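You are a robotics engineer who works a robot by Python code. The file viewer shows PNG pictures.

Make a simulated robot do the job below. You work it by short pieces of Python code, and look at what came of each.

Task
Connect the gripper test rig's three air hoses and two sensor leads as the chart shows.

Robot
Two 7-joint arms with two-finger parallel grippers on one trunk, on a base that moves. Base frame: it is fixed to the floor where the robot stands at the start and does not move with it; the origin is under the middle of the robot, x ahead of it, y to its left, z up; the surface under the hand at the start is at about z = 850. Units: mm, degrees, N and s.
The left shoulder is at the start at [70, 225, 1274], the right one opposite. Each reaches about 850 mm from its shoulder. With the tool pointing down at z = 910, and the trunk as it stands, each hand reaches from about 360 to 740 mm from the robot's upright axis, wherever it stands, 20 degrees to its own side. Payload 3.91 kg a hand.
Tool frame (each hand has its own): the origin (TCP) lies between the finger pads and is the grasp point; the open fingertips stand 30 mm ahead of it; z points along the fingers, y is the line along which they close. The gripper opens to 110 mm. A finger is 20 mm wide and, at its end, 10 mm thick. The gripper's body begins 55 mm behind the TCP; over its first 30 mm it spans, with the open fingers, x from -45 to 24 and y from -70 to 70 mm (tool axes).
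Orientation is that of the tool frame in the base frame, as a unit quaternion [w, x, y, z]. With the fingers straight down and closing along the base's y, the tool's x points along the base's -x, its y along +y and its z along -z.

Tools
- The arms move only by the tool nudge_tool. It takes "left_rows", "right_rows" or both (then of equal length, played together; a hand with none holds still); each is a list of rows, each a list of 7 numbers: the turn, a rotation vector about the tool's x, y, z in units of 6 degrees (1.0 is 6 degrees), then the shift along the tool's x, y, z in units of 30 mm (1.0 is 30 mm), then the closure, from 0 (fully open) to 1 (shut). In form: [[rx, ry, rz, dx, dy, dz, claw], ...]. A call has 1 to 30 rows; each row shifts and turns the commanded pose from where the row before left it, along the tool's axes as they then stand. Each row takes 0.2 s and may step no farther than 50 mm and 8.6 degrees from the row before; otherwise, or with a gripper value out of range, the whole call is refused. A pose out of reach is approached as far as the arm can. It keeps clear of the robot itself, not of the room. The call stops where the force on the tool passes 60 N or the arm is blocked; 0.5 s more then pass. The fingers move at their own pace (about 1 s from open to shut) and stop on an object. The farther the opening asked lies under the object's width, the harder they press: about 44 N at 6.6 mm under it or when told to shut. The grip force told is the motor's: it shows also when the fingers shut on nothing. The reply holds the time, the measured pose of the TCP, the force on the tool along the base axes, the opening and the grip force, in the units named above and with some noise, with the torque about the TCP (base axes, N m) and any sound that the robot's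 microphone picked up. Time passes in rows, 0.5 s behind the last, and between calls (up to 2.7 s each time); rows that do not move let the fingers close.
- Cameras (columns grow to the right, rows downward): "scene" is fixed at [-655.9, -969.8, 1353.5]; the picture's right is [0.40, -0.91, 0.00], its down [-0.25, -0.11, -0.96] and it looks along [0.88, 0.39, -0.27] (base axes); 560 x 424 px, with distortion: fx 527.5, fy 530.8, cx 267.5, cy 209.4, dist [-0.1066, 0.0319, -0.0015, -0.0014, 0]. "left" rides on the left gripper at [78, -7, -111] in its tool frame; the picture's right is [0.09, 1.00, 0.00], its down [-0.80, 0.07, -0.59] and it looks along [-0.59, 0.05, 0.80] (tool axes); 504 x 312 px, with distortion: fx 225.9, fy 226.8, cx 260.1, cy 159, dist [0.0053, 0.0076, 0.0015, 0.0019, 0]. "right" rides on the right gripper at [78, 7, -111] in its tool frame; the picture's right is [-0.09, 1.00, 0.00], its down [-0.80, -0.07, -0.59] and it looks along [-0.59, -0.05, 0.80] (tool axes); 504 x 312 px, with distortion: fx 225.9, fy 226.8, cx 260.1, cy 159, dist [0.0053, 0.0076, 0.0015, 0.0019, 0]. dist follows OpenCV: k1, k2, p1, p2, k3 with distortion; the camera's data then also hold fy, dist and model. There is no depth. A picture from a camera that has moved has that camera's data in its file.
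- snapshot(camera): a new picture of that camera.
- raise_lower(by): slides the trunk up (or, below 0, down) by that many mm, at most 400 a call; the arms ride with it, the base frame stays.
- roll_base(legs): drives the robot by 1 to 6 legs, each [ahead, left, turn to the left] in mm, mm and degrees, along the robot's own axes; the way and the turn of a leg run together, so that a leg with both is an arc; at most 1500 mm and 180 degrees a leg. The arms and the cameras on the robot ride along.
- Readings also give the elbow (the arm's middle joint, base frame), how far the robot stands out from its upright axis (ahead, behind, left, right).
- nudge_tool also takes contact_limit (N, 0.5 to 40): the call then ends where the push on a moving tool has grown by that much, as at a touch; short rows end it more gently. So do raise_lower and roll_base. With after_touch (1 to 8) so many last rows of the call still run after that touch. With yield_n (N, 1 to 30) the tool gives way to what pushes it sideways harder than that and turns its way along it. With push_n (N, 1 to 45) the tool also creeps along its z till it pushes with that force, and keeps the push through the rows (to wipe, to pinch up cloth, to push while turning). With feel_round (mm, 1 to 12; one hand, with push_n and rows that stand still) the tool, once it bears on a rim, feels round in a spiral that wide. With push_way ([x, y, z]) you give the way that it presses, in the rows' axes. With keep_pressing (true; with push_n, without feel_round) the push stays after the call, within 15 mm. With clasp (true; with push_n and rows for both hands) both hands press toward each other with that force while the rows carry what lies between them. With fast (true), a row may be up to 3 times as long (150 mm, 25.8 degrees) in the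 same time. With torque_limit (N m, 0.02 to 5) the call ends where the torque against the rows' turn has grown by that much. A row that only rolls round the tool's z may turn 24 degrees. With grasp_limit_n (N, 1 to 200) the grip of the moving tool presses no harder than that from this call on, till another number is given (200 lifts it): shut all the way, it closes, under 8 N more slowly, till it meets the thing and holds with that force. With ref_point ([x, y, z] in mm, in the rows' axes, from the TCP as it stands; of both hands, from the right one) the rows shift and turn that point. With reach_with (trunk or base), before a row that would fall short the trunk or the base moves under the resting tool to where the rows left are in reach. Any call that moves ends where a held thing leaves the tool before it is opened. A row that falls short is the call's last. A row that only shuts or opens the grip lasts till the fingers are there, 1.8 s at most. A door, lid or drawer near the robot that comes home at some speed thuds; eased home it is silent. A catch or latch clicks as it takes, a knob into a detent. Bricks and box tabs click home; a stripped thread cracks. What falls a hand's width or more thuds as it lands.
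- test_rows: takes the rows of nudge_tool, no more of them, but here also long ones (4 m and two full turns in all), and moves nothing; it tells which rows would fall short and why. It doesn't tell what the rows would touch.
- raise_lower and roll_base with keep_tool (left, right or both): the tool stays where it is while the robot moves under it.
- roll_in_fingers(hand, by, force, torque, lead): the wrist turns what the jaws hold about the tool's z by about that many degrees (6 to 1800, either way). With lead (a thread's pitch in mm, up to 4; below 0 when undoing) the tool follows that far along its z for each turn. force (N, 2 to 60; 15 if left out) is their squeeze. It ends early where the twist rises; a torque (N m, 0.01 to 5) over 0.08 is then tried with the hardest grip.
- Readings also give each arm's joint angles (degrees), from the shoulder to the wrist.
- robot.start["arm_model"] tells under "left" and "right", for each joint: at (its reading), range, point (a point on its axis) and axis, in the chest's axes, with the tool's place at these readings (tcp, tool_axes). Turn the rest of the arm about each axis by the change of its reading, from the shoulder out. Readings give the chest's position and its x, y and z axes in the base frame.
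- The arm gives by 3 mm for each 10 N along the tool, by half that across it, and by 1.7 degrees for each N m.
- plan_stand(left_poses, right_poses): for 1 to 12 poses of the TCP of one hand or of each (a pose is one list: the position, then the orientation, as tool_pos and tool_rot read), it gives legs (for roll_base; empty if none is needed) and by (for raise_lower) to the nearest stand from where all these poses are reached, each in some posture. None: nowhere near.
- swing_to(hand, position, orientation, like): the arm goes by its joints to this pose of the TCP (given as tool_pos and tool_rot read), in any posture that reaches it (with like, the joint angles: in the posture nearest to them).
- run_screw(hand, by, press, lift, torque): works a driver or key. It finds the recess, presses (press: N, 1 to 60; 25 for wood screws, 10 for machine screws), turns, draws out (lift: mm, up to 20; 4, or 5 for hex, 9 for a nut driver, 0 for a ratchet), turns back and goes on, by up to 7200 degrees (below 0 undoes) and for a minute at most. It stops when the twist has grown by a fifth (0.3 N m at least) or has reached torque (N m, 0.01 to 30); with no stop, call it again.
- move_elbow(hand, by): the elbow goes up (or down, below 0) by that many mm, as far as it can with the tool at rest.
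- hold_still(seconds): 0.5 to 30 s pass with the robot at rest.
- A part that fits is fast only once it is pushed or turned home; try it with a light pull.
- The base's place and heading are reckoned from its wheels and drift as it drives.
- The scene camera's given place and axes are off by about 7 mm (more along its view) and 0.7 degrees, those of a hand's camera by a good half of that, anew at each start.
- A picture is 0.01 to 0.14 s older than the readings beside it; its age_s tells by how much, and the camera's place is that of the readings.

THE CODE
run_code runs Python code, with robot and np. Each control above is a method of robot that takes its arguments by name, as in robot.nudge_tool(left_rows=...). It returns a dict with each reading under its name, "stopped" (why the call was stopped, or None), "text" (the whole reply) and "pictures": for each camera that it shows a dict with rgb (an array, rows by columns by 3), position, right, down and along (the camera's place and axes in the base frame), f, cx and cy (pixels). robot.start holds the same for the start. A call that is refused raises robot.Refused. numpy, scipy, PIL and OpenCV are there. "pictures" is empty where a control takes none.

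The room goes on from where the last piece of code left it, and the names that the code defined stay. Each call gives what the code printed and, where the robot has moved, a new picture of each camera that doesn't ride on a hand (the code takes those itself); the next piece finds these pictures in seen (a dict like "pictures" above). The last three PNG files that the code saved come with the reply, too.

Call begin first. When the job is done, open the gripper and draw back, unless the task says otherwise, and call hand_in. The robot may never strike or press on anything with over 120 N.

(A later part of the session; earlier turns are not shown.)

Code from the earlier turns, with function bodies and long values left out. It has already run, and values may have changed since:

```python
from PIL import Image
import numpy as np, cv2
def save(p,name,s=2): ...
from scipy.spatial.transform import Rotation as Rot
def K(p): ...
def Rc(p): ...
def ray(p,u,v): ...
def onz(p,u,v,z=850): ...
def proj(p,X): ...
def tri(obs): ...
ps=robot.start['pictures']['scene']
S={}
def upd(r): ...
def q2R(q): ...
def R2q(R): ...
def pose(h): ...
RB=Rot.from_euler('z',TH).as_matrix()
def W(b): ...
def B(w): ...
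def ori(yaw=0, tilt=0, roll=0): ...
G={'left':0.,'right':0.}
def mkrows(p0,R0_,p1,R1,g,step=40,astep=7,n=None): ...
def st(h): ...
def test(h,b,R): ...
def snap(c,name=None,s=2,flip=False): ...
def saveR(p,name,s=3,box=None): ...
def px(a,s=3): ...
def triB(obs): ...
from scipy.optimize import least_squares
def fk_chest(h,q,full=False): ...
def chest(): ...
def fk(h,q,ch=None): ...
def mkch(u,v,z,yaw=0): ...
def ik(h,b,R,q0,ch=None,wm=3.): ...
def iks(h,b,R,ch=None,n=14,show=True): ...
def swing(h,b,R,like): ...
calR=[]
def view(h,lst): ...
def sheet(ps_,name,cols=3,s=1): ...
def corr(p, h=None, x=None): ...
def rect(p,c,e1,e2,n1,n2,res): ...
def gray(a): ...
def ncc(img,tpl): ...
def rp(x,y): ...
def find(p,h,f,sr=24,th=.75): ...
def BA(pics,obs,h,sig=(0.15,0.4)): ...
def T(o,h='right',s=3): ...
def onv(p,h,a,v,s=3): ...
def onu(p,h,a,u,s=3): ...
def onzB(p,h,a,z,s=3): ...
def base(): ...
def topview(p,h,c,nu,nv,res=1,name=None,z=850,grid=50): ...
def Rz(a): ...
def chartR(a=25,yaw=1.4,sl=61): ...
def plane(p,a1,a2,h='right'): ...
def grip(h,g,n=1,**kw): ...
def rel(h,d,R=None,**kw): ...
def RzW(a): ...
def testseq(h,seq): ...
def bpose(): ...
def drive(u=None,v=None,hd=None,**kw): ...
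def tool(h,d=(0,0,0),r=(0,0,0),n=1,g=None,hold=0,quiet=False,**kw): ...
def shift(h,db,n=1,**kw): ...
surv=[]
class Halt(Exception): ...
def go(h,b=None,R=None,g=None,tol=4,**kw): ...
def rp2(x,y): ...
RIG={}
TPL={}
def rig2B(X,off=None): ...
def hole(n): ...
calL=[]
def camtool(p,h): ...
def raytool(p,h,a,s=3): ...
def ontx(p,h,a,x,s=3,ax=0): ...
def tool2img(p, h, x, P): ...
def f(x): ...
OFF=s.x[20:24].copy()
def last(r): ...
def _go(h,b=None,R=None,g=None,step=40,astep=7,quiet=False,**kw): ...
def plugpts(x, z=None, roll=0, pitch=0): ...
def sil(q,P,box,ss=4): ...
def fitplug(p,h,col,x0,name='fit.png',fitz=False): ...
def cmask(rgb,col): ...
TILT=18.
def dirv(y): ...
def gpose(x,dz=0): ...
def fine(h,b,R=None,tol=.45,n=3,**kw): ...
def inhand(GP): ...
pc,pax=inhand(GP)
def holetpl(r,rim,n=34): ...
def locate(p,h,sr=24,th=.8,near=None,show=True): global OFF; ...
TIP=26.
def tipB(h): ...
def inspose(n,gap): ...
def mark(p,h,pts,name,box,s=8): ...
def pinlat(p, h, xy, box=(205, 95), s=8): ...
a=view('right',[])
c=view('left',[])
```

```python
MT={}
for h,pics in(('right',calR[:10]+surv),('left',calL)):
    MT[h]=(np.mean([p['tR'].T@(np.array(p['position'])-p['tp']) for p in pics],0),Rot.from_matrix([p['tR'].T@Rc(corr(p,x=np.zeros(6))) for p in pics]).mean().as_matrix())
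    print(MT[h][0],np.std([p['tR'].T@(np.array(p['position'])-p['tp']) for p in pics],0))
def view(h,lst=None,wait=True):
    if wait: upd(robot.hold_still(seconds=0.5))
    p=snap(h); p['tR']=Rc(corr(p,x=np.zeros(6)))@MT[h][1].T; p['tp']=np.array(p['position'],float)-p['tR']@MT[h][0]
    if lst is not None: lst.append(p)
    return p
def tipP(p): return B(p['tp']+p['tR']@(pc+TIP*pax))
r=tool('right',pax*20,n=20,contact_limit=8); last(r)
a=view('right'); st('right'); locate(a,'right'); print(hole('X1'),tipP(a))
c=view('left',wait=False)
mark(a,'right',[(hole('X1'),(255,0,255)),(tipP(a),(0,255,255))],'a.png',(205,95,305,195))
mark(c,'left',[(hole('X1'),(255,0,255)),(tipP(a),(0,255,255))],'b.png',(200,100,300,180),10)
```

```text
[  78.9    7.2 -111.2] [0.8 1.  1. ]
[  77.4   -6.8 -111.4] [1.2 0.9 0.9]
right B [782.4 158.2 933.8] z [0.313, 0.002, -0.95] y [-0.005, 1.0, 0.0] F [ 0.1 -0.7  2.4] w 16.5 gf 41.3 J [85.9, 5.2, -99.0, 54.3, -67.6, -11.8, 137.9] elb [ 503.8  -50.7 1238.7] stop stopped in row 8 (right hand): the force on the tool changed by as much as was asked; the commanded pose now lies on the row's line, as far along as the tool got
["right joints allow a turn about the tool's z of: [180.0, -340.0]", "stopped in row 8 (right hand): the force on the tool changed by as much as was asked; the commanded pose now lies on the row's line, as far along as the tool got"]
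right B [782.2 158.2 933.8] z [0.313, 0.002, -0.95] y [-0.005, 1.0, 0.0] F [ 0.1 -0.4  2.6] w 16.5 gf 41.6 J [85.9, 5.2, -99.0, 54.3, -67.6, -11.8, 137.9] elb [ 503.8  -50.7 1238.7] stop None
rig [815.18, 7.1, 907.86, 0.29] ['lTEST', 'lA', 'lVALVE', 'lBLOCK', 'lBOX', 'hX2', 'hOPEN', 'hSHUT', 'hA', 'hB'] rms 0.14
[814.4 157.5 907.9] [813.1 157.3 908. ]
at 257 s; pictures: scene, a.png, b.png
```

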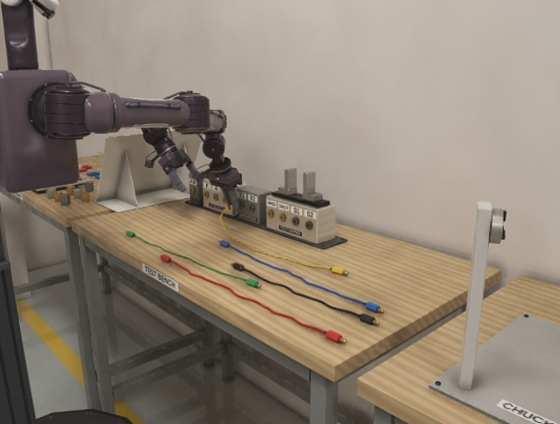

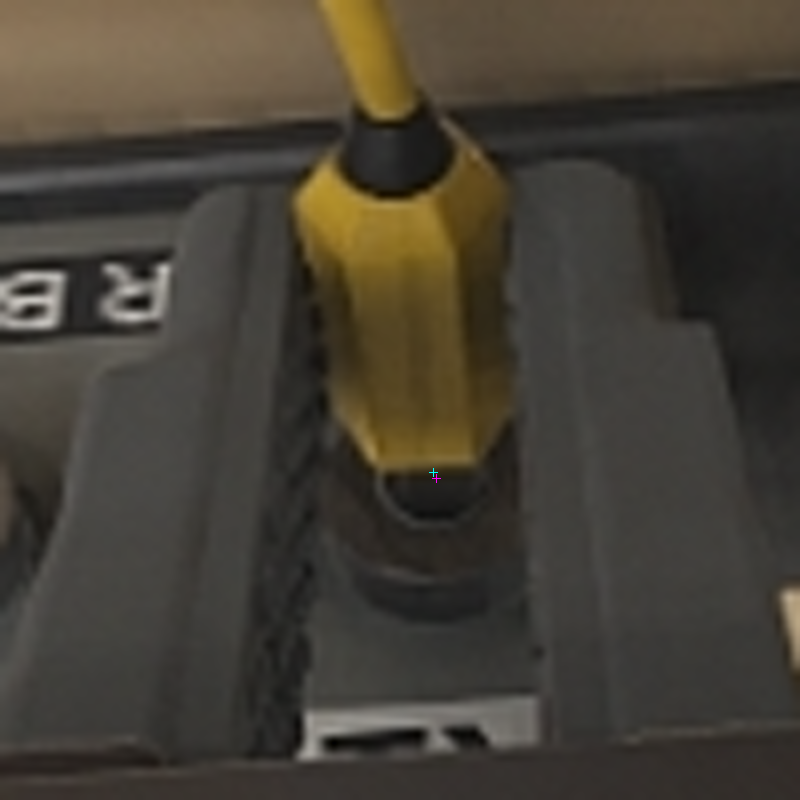

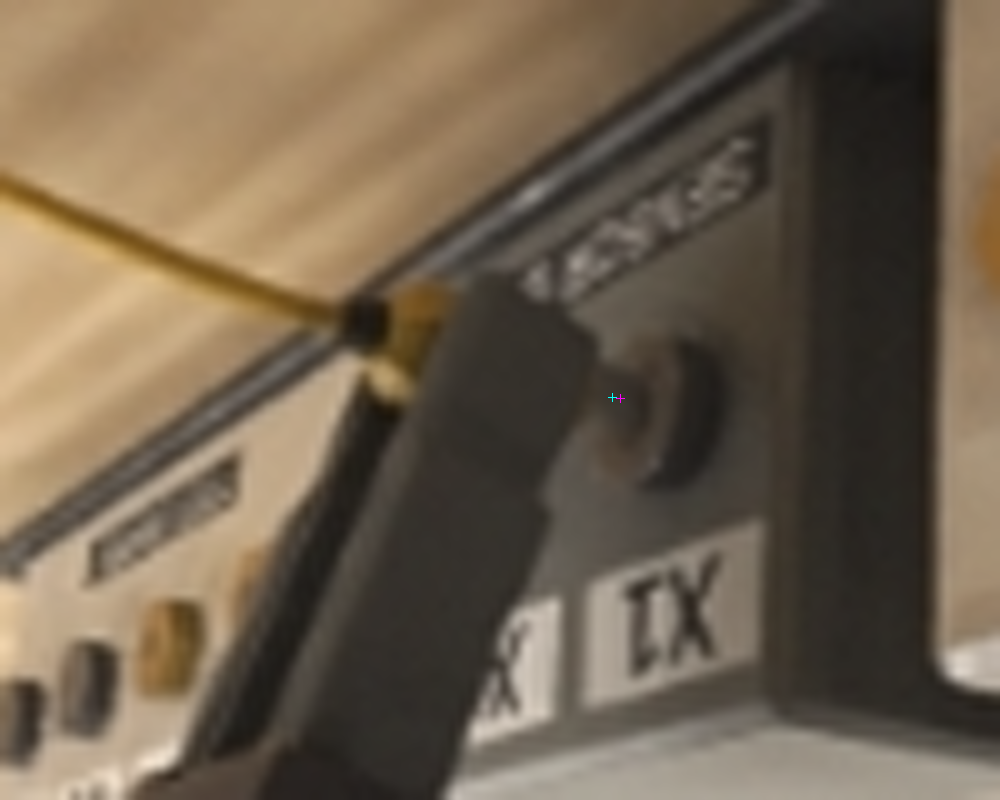

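```python
shift('right',[0,0,0.7],hold=2)
r=upd(robot.nudge_tool(right_rows=[[0,0,0,0,0,0,1.0]]*5,push_n=15,push_way=[float(t) for t in pax],feel_round=2.5)); last(r); st('right')
a=view('right'); st('right'); locate(a,'right'); print(hole('X1'),tipP(a))
c=view('left',wait=False)
mark(a,'right',[(hole('X1'),(255,0,255)),(tipP(a),(0,255,255))],'a.png',(205,95,305,195))
mark(c,'left',[(hole('X1'),(255,0,255)),(tipP(a),(0,255,255))],'b.png',(200,100,300,180),10)
```

```text
right B [782.5 158.3 934. ] z [0.309, 0.001, -0.951] y [-0.005, 1.0, -0.0] F [-1.6 -0.9  0.7] w 16.5 gf 41.4 J [85.9, 5.0, -99.0, 53.7, -67.8, -11.5, 137.7] elb [ 504.8  -52.  1239.6] stop None
["right joints allow a turn about the tool's z of: [180.0, -330.0]", 'the right tool went since the first touch: [8.7, -4.4, 2.2]', 'heard: snap', 'stopped in row 5 (right hand): it sank and bears again, or is held from two sides; the commanded pose is now the measured one']
right B [793.4 157.4 937.2] z [0.236, 0.002, -0.972] y [-0.014, 1.0, -0.001] F [-3.3 -0.8  2.1] w 16.5 gf 41.1 J [86.0, -1.4, -99.2, 39.7, -70.5, -4.5, 130.4] elb [ 503.   -22.7 1239.5] stop stopped in row 5 (right hand): it sank and bears again, or is held from two sides; the commanded pose is now the measured one
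right B [793.4 157.4 937.2] z [0.237, 0.002, -0.971] y [-0.014, 1.0, -0.001] F [-2.9 -1.   2.5] w 16.5 gf 41.2 J [86.0, -1.3, -99.2, 39.7, -70.5, -4.5, 130.5] elb [ 503.   -22.7 1239.5] stop None
rig [816.07, 7.21, 909.0, 0.24] ['lOPEN', 'lTEST', 'lVALVE', 'lBLOCK', 'lBOX', 'hX2', 'hOPEN', 'hA', 'hB'] rms 0.2
[815.4 157.7 909. ] [824.7 157.3 909. ]
at 262 s; pictures: scene, a.png, b.png
```

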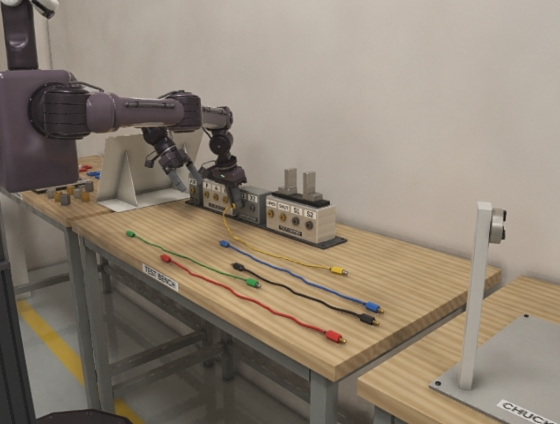

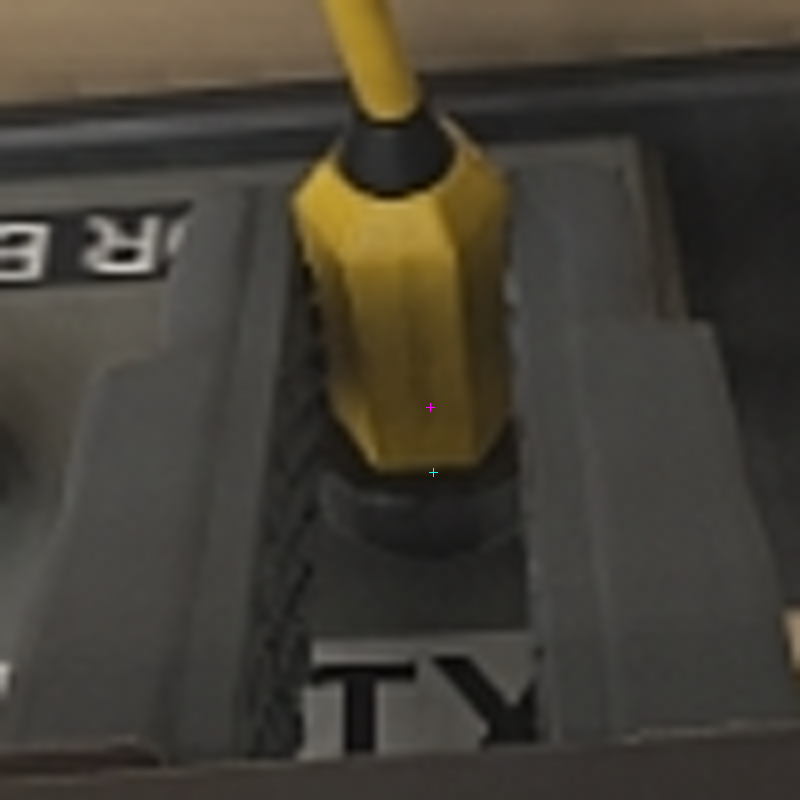

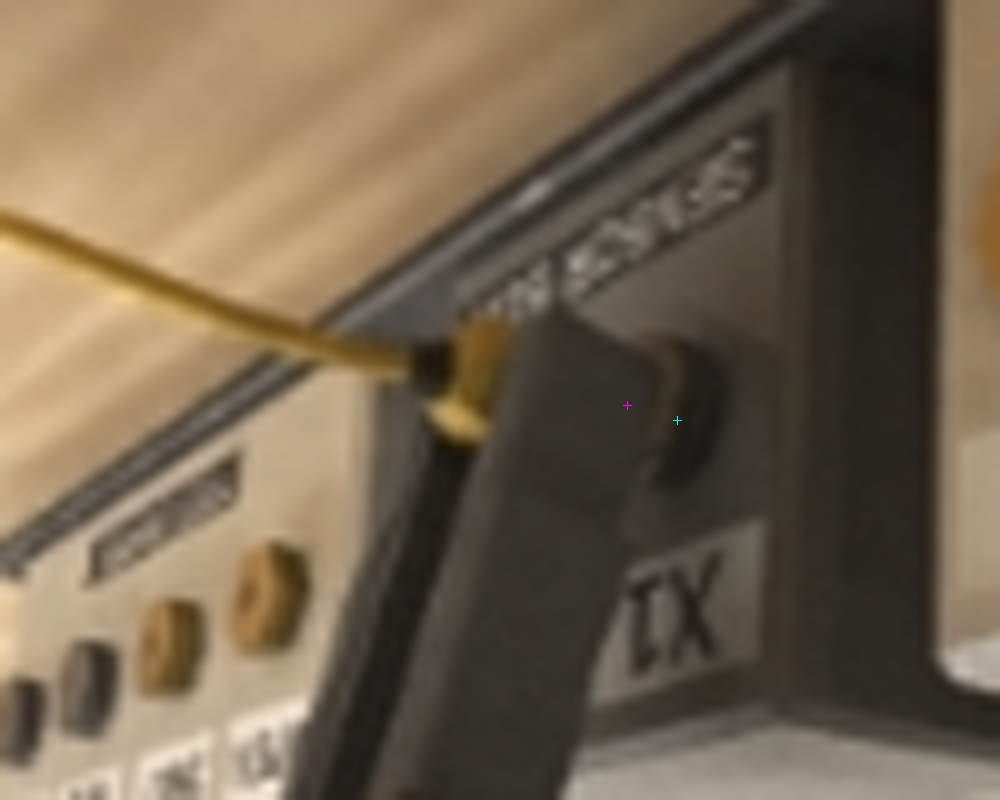

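```python
def relevel(h):
    p,R=pose(h); rv=Rot.from_matrix(R.T@ori(OFF[3],TILT)).as_rotvec(degrees=True); print('relevel',rv)
    return tool(h,(0,0,0),rv,n=4,hold=3,ref_point=[float(t) for t in pc+20*pax])
relevel('right')
r=tool('right',pax*5,n=10,contact_limit=16); last(r)
a=view('right'); st('right'); locate(a,'right',show=False); print('depth',tipP(a)-hole('X1'))
```

```text
relevel [ 0.1 -4.3  0.5]
right B [792.2 156.3 935.1] z [0.3, 0.007, -0.954] y [-0.006, 1.0, 0.006] F [-3.  -1.1 -1.1] w 16.5 gf 41.1 J [85.6, 3.0, -98.6, 48.5, -67.7, -9.9, 134.5] elb [ 507.   -40.3 1240.7] stop None
right B [792.7 156.4 935.3] z [0.296, 0.007, -0.955] y [-0.008, 1.0, 0.004] F [-12.6  -1.    2.3] w 16.5 gf 41.2 J [85.5, 1.8, -98.7, 46.0, -67.8, -8.9, 133.4] elb [ 502.1  -33.4 1236.9] stop None
["right joints allow a turn about the tool's z of: [170.0, -340.0]"]
right B [792.7 156.4 935.3] z [0.294, 0.006, -0.956] y [-0.008, 1.0, 0.004] F [-14.6  -2.2   3. ] w 16.5 gf 40.8 J [85.5, 1.7, -98.8, 46.0, -67.8, -8.9, 133.4] elb [ 502.1  -33.4 1236.9] stop None
depth [ 9.6 -0.4  0.2]
at 267 s; pictures: scene
```

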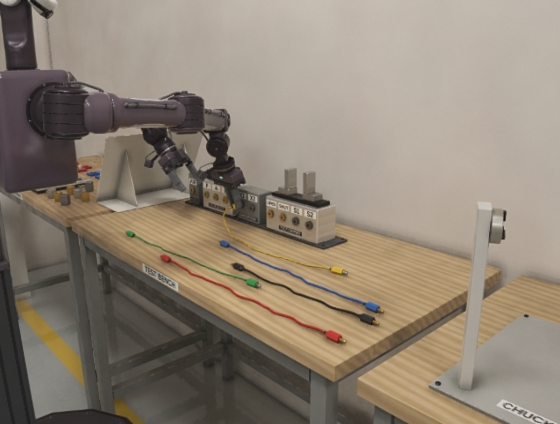

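```python
def Fb(h): return B(S[h+'_force'])
def pulltest(h,F=4.):
    for i in range(8):
        f=Fb(h)[0]
        if f>F-.7: break
        r=tool(h,-pax*min(3,max(.6,(F-f)*.25)),n=2,hold=4,quiet=True); print('  u',round(B(pose(h)[0])[0],1),'F',Fb(h),[l for l in r['text'].split('\n') if 'heard' in l])
        if i>1 and abs(Fb(h)[0]-f)<.5 and f>-1.5: print('  no resistance'); break
pulltest('right')
a=view('right'); locate(a,'right',show=False); print('depth',tipP(a)-hole('X1'))
```

```text
u 792.6 F [-7.8 -1.   2.8] []
  u 792.4 F [-1.8  0.6  1.6] []
  u 792.3 F [2.7 0.9 2. ] []
  u 792.1 F [5.1 1.1 1.3] []
depth [ 9.5 -0.5  0.3]
at 273 s; pictures: scene
```

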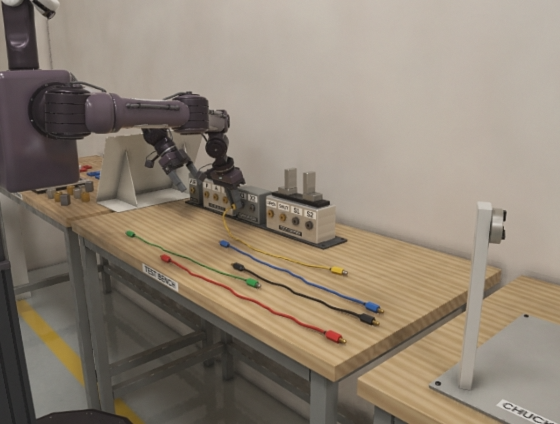

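```python
tool('right',pax*2.2,n=2,hold=3)
grip('right',0.72,3)
shift('right',[-8,0,45],n=5)
c=view('left'); saveR(c,'b.png',10,(200,100,300,180))
go('right',[730,130,1010],ori(0,25))
a=view('right'); saveR(a,'a.png')
```

```text
right B [792.2 156.3 934.9] z [0.31, 0.006, -0.951] y [-0.008, 1.0, 0.004] F [-1.2  0.4  1.8] w 16.5 gf 41.4 J [85.4, 3.4, -98.3, 49.2, -67.4, -10.6, 134.5] elb [ 501.8  -45.7 1236.3] stop None
right B [793.1 158.6 934.2] z [0.306, 0.007, -0.952] y [-0.01, 1.0, 0.004] F [-0.4  0.5  0.9] w 31.0 gf 0.1 J [85.4, 3.2, -98.3, 49.0, -67.6, -10.6, 134.5] elb [ 504.4  -43.  1236. ] stop None
right B [784.  158.  978.6] z [0.308, 0.006, -0.951] y [-0.01, 1.0, 0.003] F [-0.4 -1.2  0. ] w 31.0 gf 0.1 J [89.2, 5.9, -94.9, 55.2, -73.2, -11.2, 137.6] elb [ 504.2  -55.9 1256. ] stop None
right B [ 730.   128.9 1009.7] z [0.421, 0.004, -0.907] y [-0.003, 1.0, 0.003] F [ 0.3  0.8 -0.1] w 31.0 gf 0.1 J [90.3, 20.5, -92.2, 84.3, -76.0, -21.8, 151.2] elb [ 490.6 -132.3 1267.5] stop None
at 280 s; pictures: scene, b.png, a.png
```

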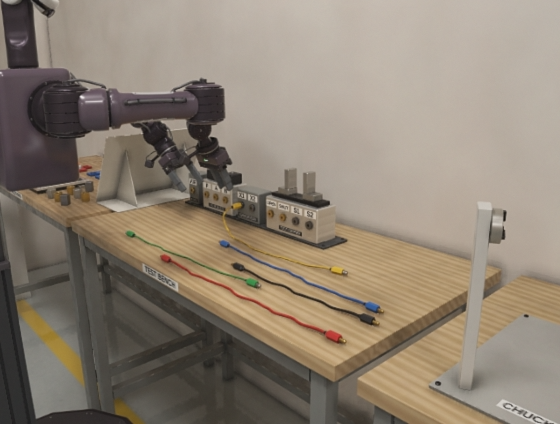

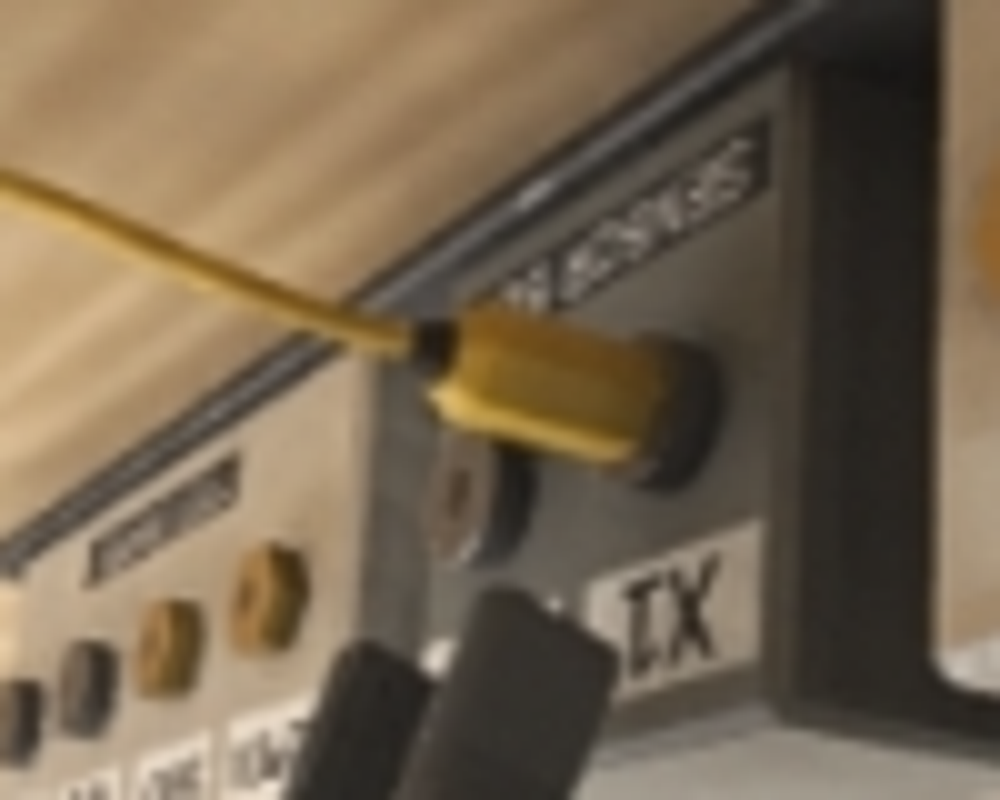

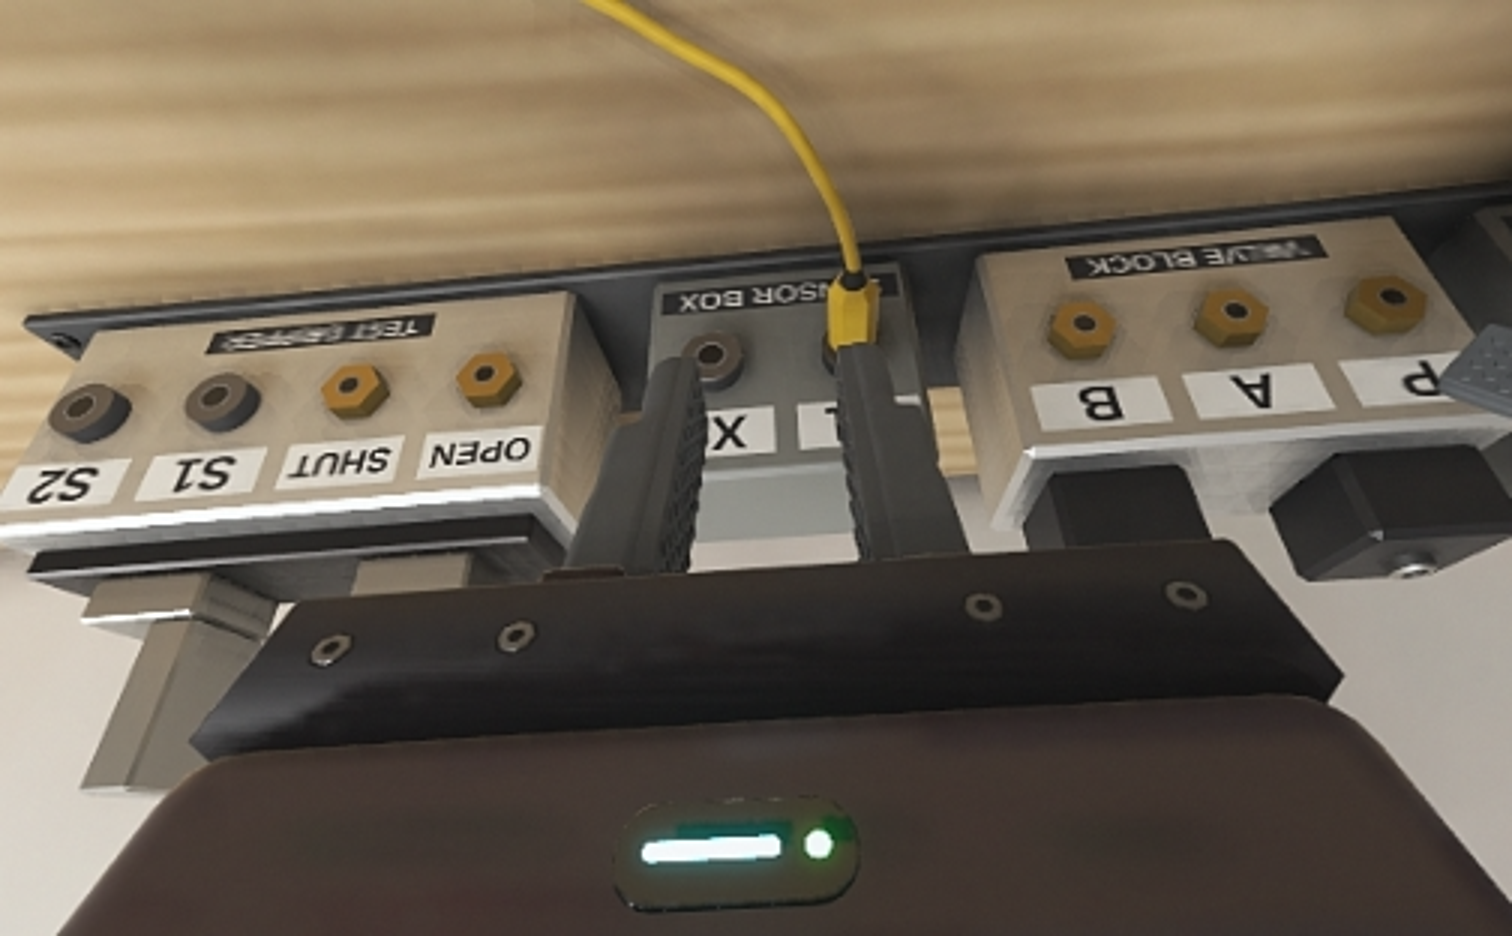

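```python
print('post',B(onz(ps,*px((1398,1165)),855)))
def brel(du,dv,z):
    p,hd=bpose(); d=Rz(hd)[:2,:2]@np.array([du,dv]); return np.array([p[0]+d[0],p[1]+d[1],z])
go('right',brel(480,-270,1050),ori(35,35))
go('left',brel(520,150,1040),ori(-55,30))
drive(130,-250); st('left'); st('right')
test('left',[730,-310,965],ori(-90,TILT))
```

```text
post [ 518.1 -832.   855. ]
right B [ 612.6  -94.4 1050.9] z [0.476, 0.328, -0.816] y [-0.571, 0.821, -0.003] F [0.2 0.5 0.1] w 31.0 gf 0.0 J [93.4, 85.7, -92.2, 123.7, -55.4, -1.3, 92.7] elb [ 243.3 -340.9 1263.5] stop None
left B [ 655.1  327.  1040.8] z [0.287, -0.409, -0.866] y [0.82, 0.573, 0.001] F [1.1 0.3 0.6] w 109.9 gf 0.0 J [113.2, 55.1, -117.2, 112.1, -47.3, 7.6, 94.5] elb [ 382.6  642.8 1329.1] stop None
base [ 128.4 -250. ] hd -0.3 chest z 1261.3 None
left B [ 650.  -106.8 1040.7] z [0.287, -0.409, -0.866] y [0.82, 0.573, 0.001] F [-0.8 -0.1 -0.3] w 109.9 gf 0.1 J [113.2, 55.1, -117.2, 112.1, -47.3, 7.6, 94.5] elb [ 379.7  208.8 1325.6] stop None
right B [ 608.5 -529.3 1050. ] z [0.471, 0.329, -0.818] y [-0.569, 0.823, 0.003] F [ 1.  -0.3  0.2] w 31.0 gf 0.1 J [93.4, 85.3, -92.0, 123.2, -55.8, -0.8, 92.9] elb [ 240.4 -772.  1264.9] stop None
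every row is in reach
at 287 s; pictures: scene
```

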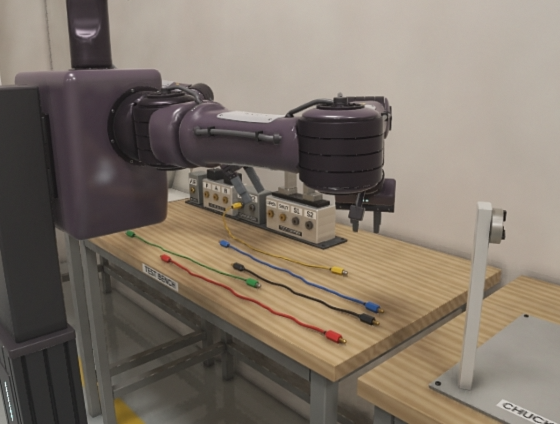

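```python
def scn(xy,z=858): return B(onz(seen['scene'],*xy,z))
print(scn((338,270)))
go('left',[680,-270,1000],ori(-85,TILT),g=0.5)
a=view('left'); saveR(a,'a.png',2)
topview(a,'left',(660,-330),600,700,0.6,'b.png',z=858,grid=50);
```

```text
[ 737.  -367.7  858. ]
left B [ 682.  -270.5  997.9] z [0.023, -0.309, -0.951] y [0.996, 0.086, -0.003] F [0.3 0.9 0. ] w 55.4 gf 0.1 J [107.2, 13.8, -118.3, 81.0, -49.6, 24.6, 79.5] elb [ 485.8   27.6 1341.5] stop None
at 290 s; pictures: scene, a.png, b.png
```

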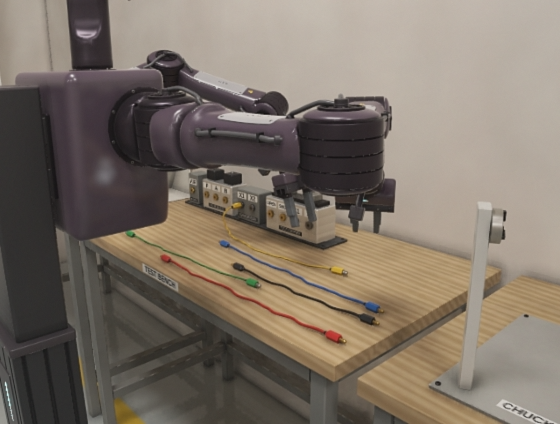

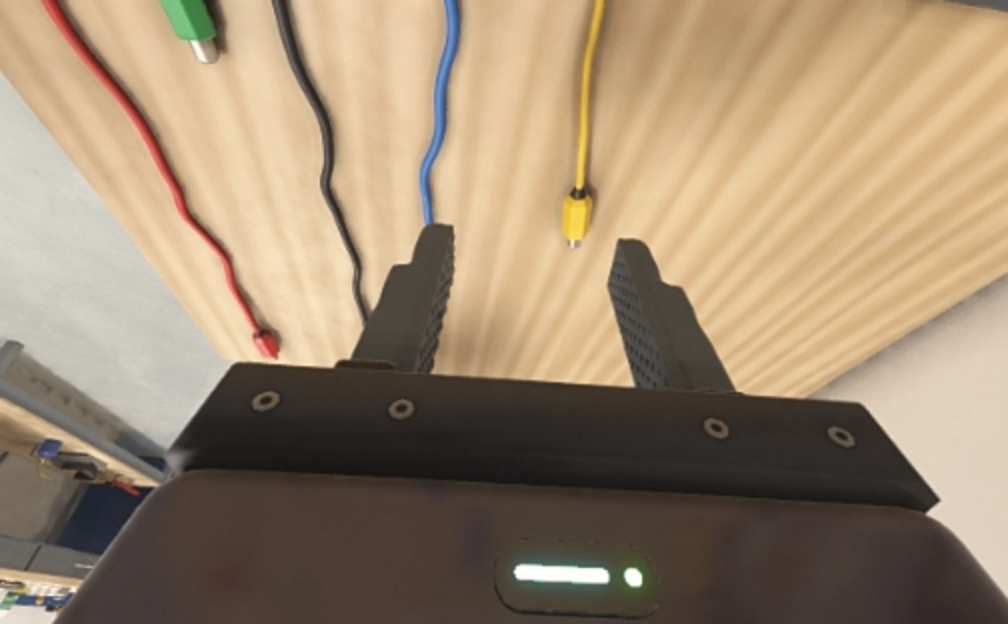

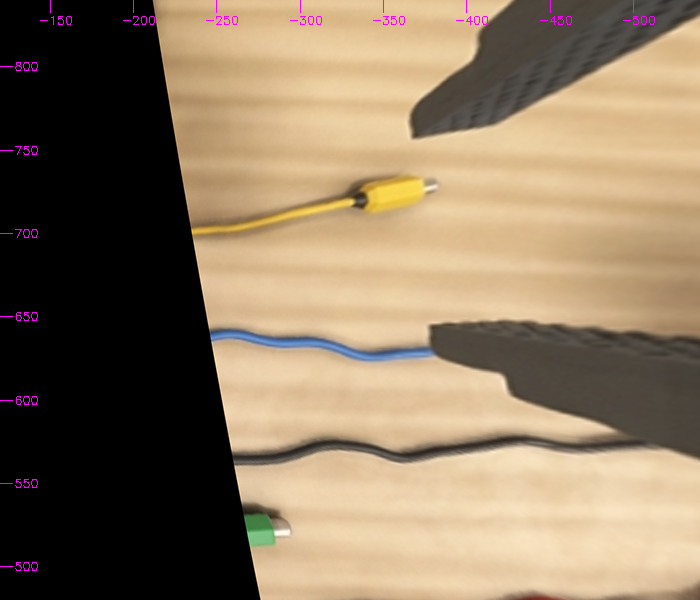

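```python
def relmove(h,p,b,R,step=10,astep=4,**kw):
    # move by what picture p says is left, so that pose noise drops out
    rows=mkrows(p['tp'],p['tR'],W(b),R,G[h],step,astep)
    r=upd(robot.nudge_tool(**{h+'_rows':rows+[[0,0,0,0,0,0,G[h]]]},**kw)); return r
def hover(h,col,x0,g=0.66):
    go(h,*gpose(x0,32),g=g,step=25)
    a=view(h); x=fitplug(a,h,col,x0)
    relmove(h,a,*gpose(x,9)); a=view(h); x=fitplug(a,h,col,x)
    return a,x
def down(h,a,x):
    relmove(h,a,*gpose(x,5),contact_limit=4)
    r=shift(h,[0,0,-9],n=9,contact_limit=3)
    if r['stopped']: shift(h,[0,0,0.6],hold=1,quiet=True)
    return r
x=fitplug(a,'left','y',[724,-354,-78],None)
a,x=hover('left','y',x)
down('left',a,x)
b=view('left'); saveR(b,'a.png',8,(215,80,315,180))
```

```text
plug y [ 723.  -352.4  -78.3] miss 0.15
left B [ 720.5 -344.9  915. ] z [0.065, -0.306, -0.95] y [0.98, 0.199, 0.004] F [-0.6 -0.3 -0.1] w 37.6 gf 0.1 J [93.2, -4.6, -120.6, 54.4, -46.4, 23.7, 81.4] elb [ 499.6  -70.4 1264.4] stop None
plug y [ 723.3 -353.5  -77.4] miss 0.176
plug y [ 724.8 -359.6  -82.6] miss 0.324
left B [ 723.7 -349.6  881.5] z [0.043, -0.303, -0.952] y [0.991, 0.136, 0.001] F [-0.2  0.5  1.2] w 37.6 gf 0.0 J [88.4, -9.3, -124.1, 45.2, -44.4, 27.2, 76.3] elb [ 495.1  -91.3 1241.8] stop stopped in row 9 (left hand): the force on the tool changed by as much as was asked; the commanded pose now lies on the row's line, as far along as the tool got
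at 299 s; pictures: scene, fit.png, a.png
```

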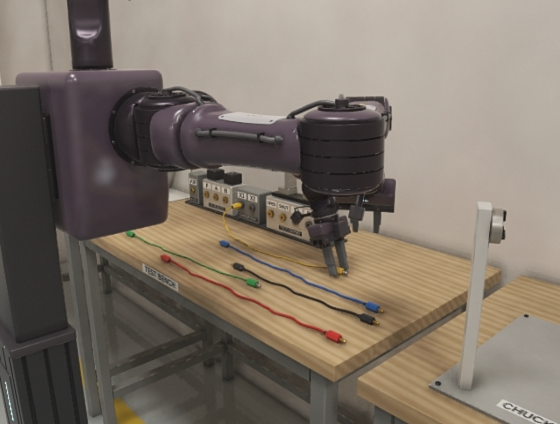

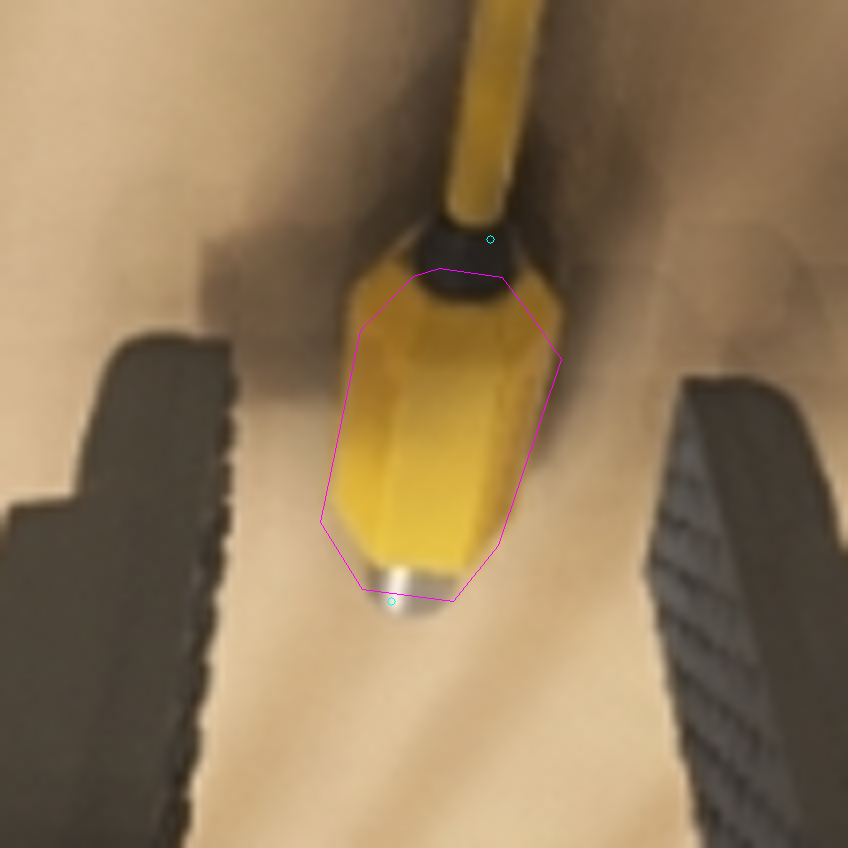

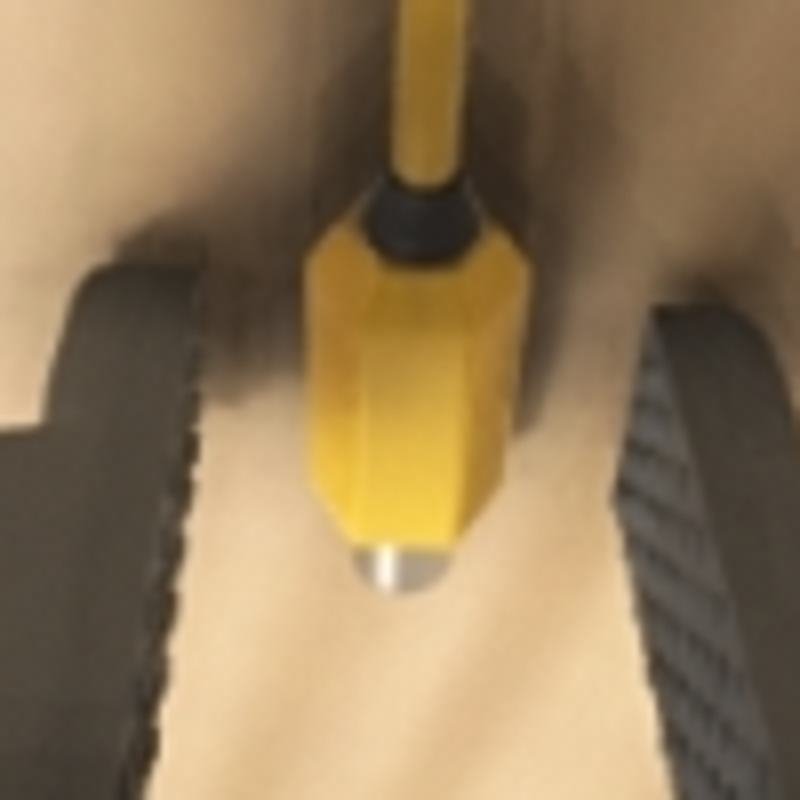

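```python
_cm=cmask
def cmask(rgb,col):
    if col=='y':
        hsv=cv2.cvtColor(rgb,cv2.COLOR_RGB2HSV).astype(int); H,Sa,V=hsv[...,0],hsv[...,1],hsv[...,2]
        return (H>=15)&(H<=34)&(Sa>145)&(V>60)
    return _cm(rgb,col)
x=fitplug(b,'left','y',[723.3,-353.5,-77.4])
shift('left',[0,0,3],quiet=True); a=view('left'); x=fitplug(a,'left','y',x)
down('left',a,x)
b=view('left'); x=fitplug(b,'left','y',x); print(B(b['tp']),(np.array([x[0],x[1],0])-B(b['tp']))@dirv(x[2]))
```

```text
plug y [ 724.2 -352.3  -79. ] miss 0.238
plug y [ 723.7 -352.1  -77.8] miss 0.228
left B [ 720.  -344.9  881.1] z [0.065, -0.294, -0.954] y [0.978, 0.21, 0.002] F [-0.2 -0.1 -0.1] w 37.6 gf 0.0 J [88.6, -7.1, -121.7, 48.8, -45.8, 23.0, 79.7] elb [ 497.9  -80.2 1245.1] stop stopped in row 9 (left hand): the force on the tool changed by as much as was asked; the commanded pose now lies on the row's line, as far along as the tool got
plug y [ 723.6 -352.6  -76.5] miss 0.232
[ 720.9 -343.   882. ] 9.90837852071667
at 304 s; pictures: scene, fit.png
```

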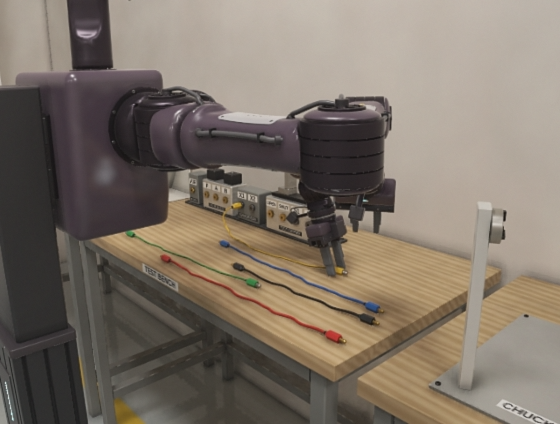

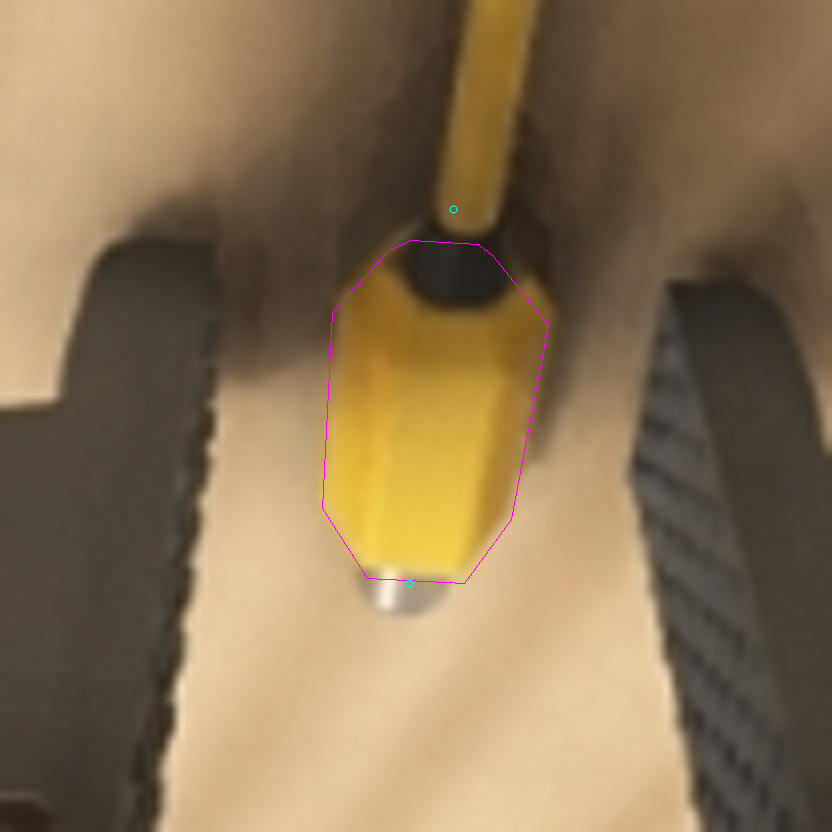

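```python
def take(h,b,x):
    global pc,pax
    grip(h,1.0,5)
    fwd=(np.array([x[0],x[1],0])-B(b['tp']))@dirv(x[2])
    R=pose(h)[1]; up=R.T@np.array([0,0,1.]); up[1]=0; up/=np.linalg.norm(up); pax=np.array([up[2],0,-up[0]]); 
    if pax[0]>0: pax=-pax
    pc=fwd*pax-24.6*up; print('pc',pc,'pax',np.round(pax,3).tolist())
    shift(h,[0,0,40],n=5)
    c=view(h); box=(205,85,305,185) if h=='right' else (215,85,315,185)
    mark(c,h,[(tipP(c),(0,255,255)),(B(c['tp']+c['tR']@(pc-23*pax)),(0,255,255))],'b.png',box)
take('left',b,x)
go('left',[725,-270,940],ori(-50,TILT),step=15,astep=4)
go('left',[735,-160,945],ori(0.3,TILT),step=15,astep=4)
a=view('left'); locate(a,'left',sr=40); saveR(a,'a.png')
```

```text
left B [ 721.2 -346.   883.5] z [0.065, -0.294, -0.954] y [0.978, 0.21, 0.002] F [ 0.2 -0.7  0.1] w 16.6 gf 43.6 J [88.6, -7.1, -121.6, 48.8, -45.9, 22.9, 79.7] elb [ 493.4  -78.7 1242.1] stop None
pc [-2.   0.  26.4] pax [-0.954, 0.0, 0.301]
left B [ 719.6 -344.7  922.2] z [0.064, -0.294, -0.954] y [0.978, 0.209, 0.002] F [-1.3 -0.  -0.6] w 16.6 gf 43.7 J [93.1, -4.9, -118.6, 53.4, -49.3, 23.0, 80.5] elb [ 497.9  -69.5 1267.1] stop None
left B [ 725.9 -270.4  939.8] z [0.199, -0.235, -0.952] y [0.763, 0.647, -0.0] F [-0.6 -0.6 -1.1] w 16.6 gf 43.9 J [94.9, 10.7, -111.9, 71.1, -53.8, 7.0, 104.6] elb [ 499.3    8.8 1279.1] stop None
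left B [ 735.3 -160.   944.6] z [0.31, -0.004, -0.951] y [0.001, 1.0, -0.003] F [0.2 0.1 0.4] w 16.6 gf 43.8 J [91.6, 22.0, -105.9, 78.0, -65.0, -10.4, 146.1] elb [ 487.7   71.2 1271.3] stop None
rig [817.67, 3.54, 910.46, 0.29] ['lTEST', 'hS2', 'hOPEN', 'hSHUT'] rms 0.13
at 314 s; pictures: scene, b.png, a.png
```

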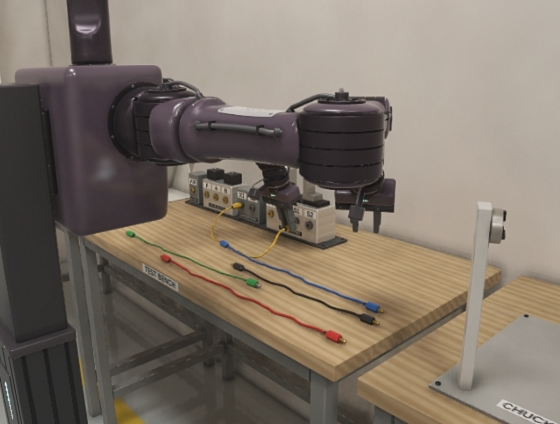

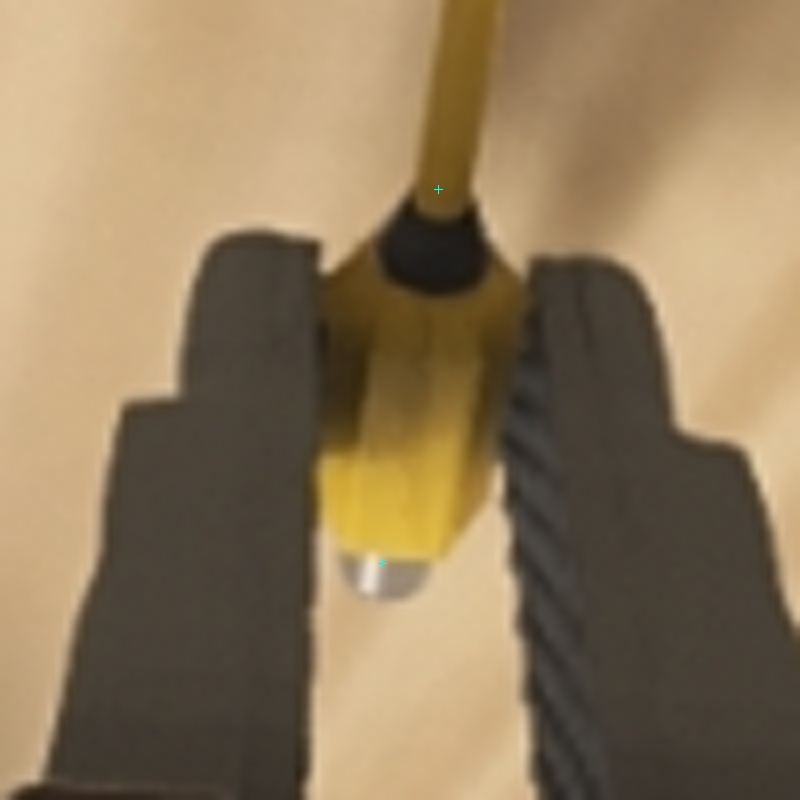

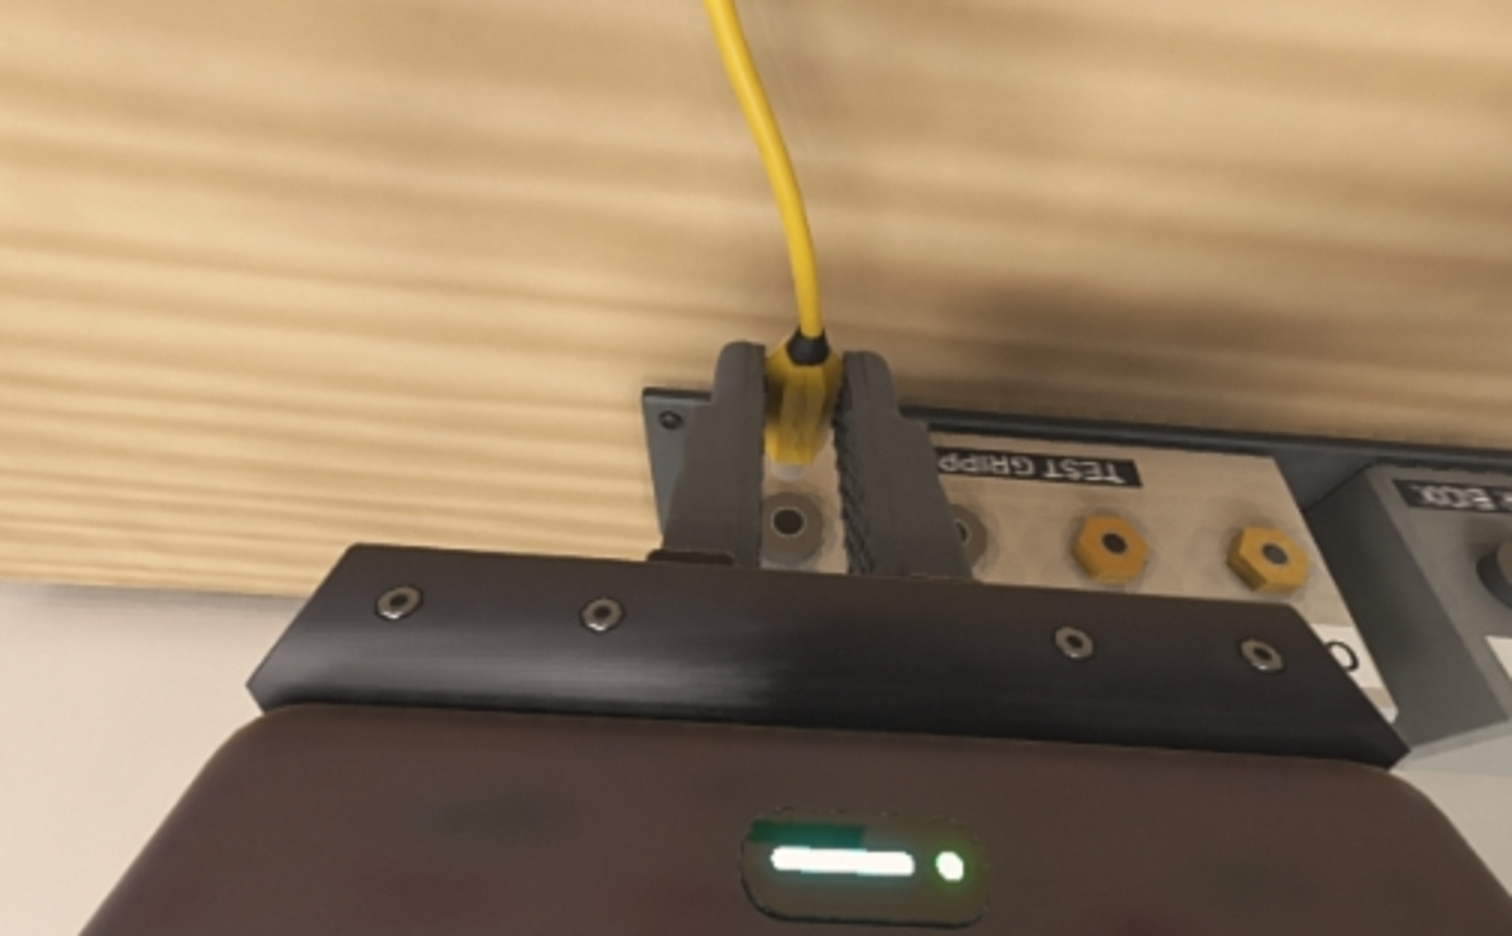

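```python
def inspose(n,gap):
    # tool orientation that puts the plug's axis level and square to the rig
    t=np.degrees(np.arctan2(pax[2],-pax[0])); R=ori(OFF[3],t)
    return hole(n)-gap*dirv(OFF[3])-B(R@(pc+TIP*pax)),R
def align(h,n,gap=7,it=3):
    for i in range(it):
        a=view(h); locate(a,h,sr=14,show=(i==0)); e=tipP(a)-hole(n)+gap*dirv(OFF[3]); b_,R=inspose(n,gap)
        ang=np.linalg.norm(Rot.from_matrix(a['tR'].T@R).as_rotvec(degrees=True)); print('  err',e,round(ang,1))
        if (np.abs(e[1:]).max()<.35 and abs(e[0])<2 and ang<1) or i==it-1: break
        relmove(h,a,b_,R if ang>.7 else a['tR'],step=8,contact_limit=6) if ang>.7 else tool(h,a['tR'].T@W(-e),n=max(1,int(np.linalg.norm(e)/8)+1),hold=1,quiet=True,contact_limit=6)
    return a
def show2(h,a,n,side=True):
    box=(205,95,305,195) if h=='right' else (215,95,315,195)
    mark(a,h,[(hole(n),(255,0,255)),(tipP(a),(0,255,255))],'a.png',box)
    if side:
        o='left' if h=='right' else 'right'; c=view(o,wait=False); uv=proj(corr(c,o),W(hole(n)))[0].astype(int)
        mark(c,o,[(hole(n),(255,0,255)),(tipP(a),(0,255,255))],'b.png',(max(0,uv[0]-50),max(0,uv[1]-40),uv[0]+50,uv[1]+40),10)
go('left',*inspose('S2',20),step=8)
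go('right',[722,-325,985],ori(62,38),g=0.0)
a=align('left','S2',8,4); show2('left',a,'S2')
```

```text
left B [ 761.7 -155.5  934.8] z [0.307, 0.001, -0.952] y [-0.007, 1.0, -0.001] F [-0.2 -0.1 -1. ] w 16.6 gf 43.2 J [90.2, 18.8, -106.4, 69.4, -63.4, -8.4, 141.8] elb [ 492.3   50.  1263.5] stop None
right B [ 720.5 -322.9  985.4] z [0.286, 0.548, -0.786] y [-0.885, 0.466, 0.003] F [-0.6  0.3 -0.4] w 110.0 gf 0.1 J [83.7, 41.8, -94.6, 90.3, -44.2, 4.9, 75.8] elb [ 435.  -662.2 1243.8] stop None
rig [817.66, 3.34, 908.85, 0.35] ['lTEST', 'hS1', 'hS2', 'hOPEN', 'hSHUT'] rms 0.17
  err [-12.1   1.    2. ] 0.6
  err [-0.5 -0.8  0.2] 0.5
  err [0.4 0.3 0.1] 0.5
at 320 s; pictures: scene, a.png, b.png
```

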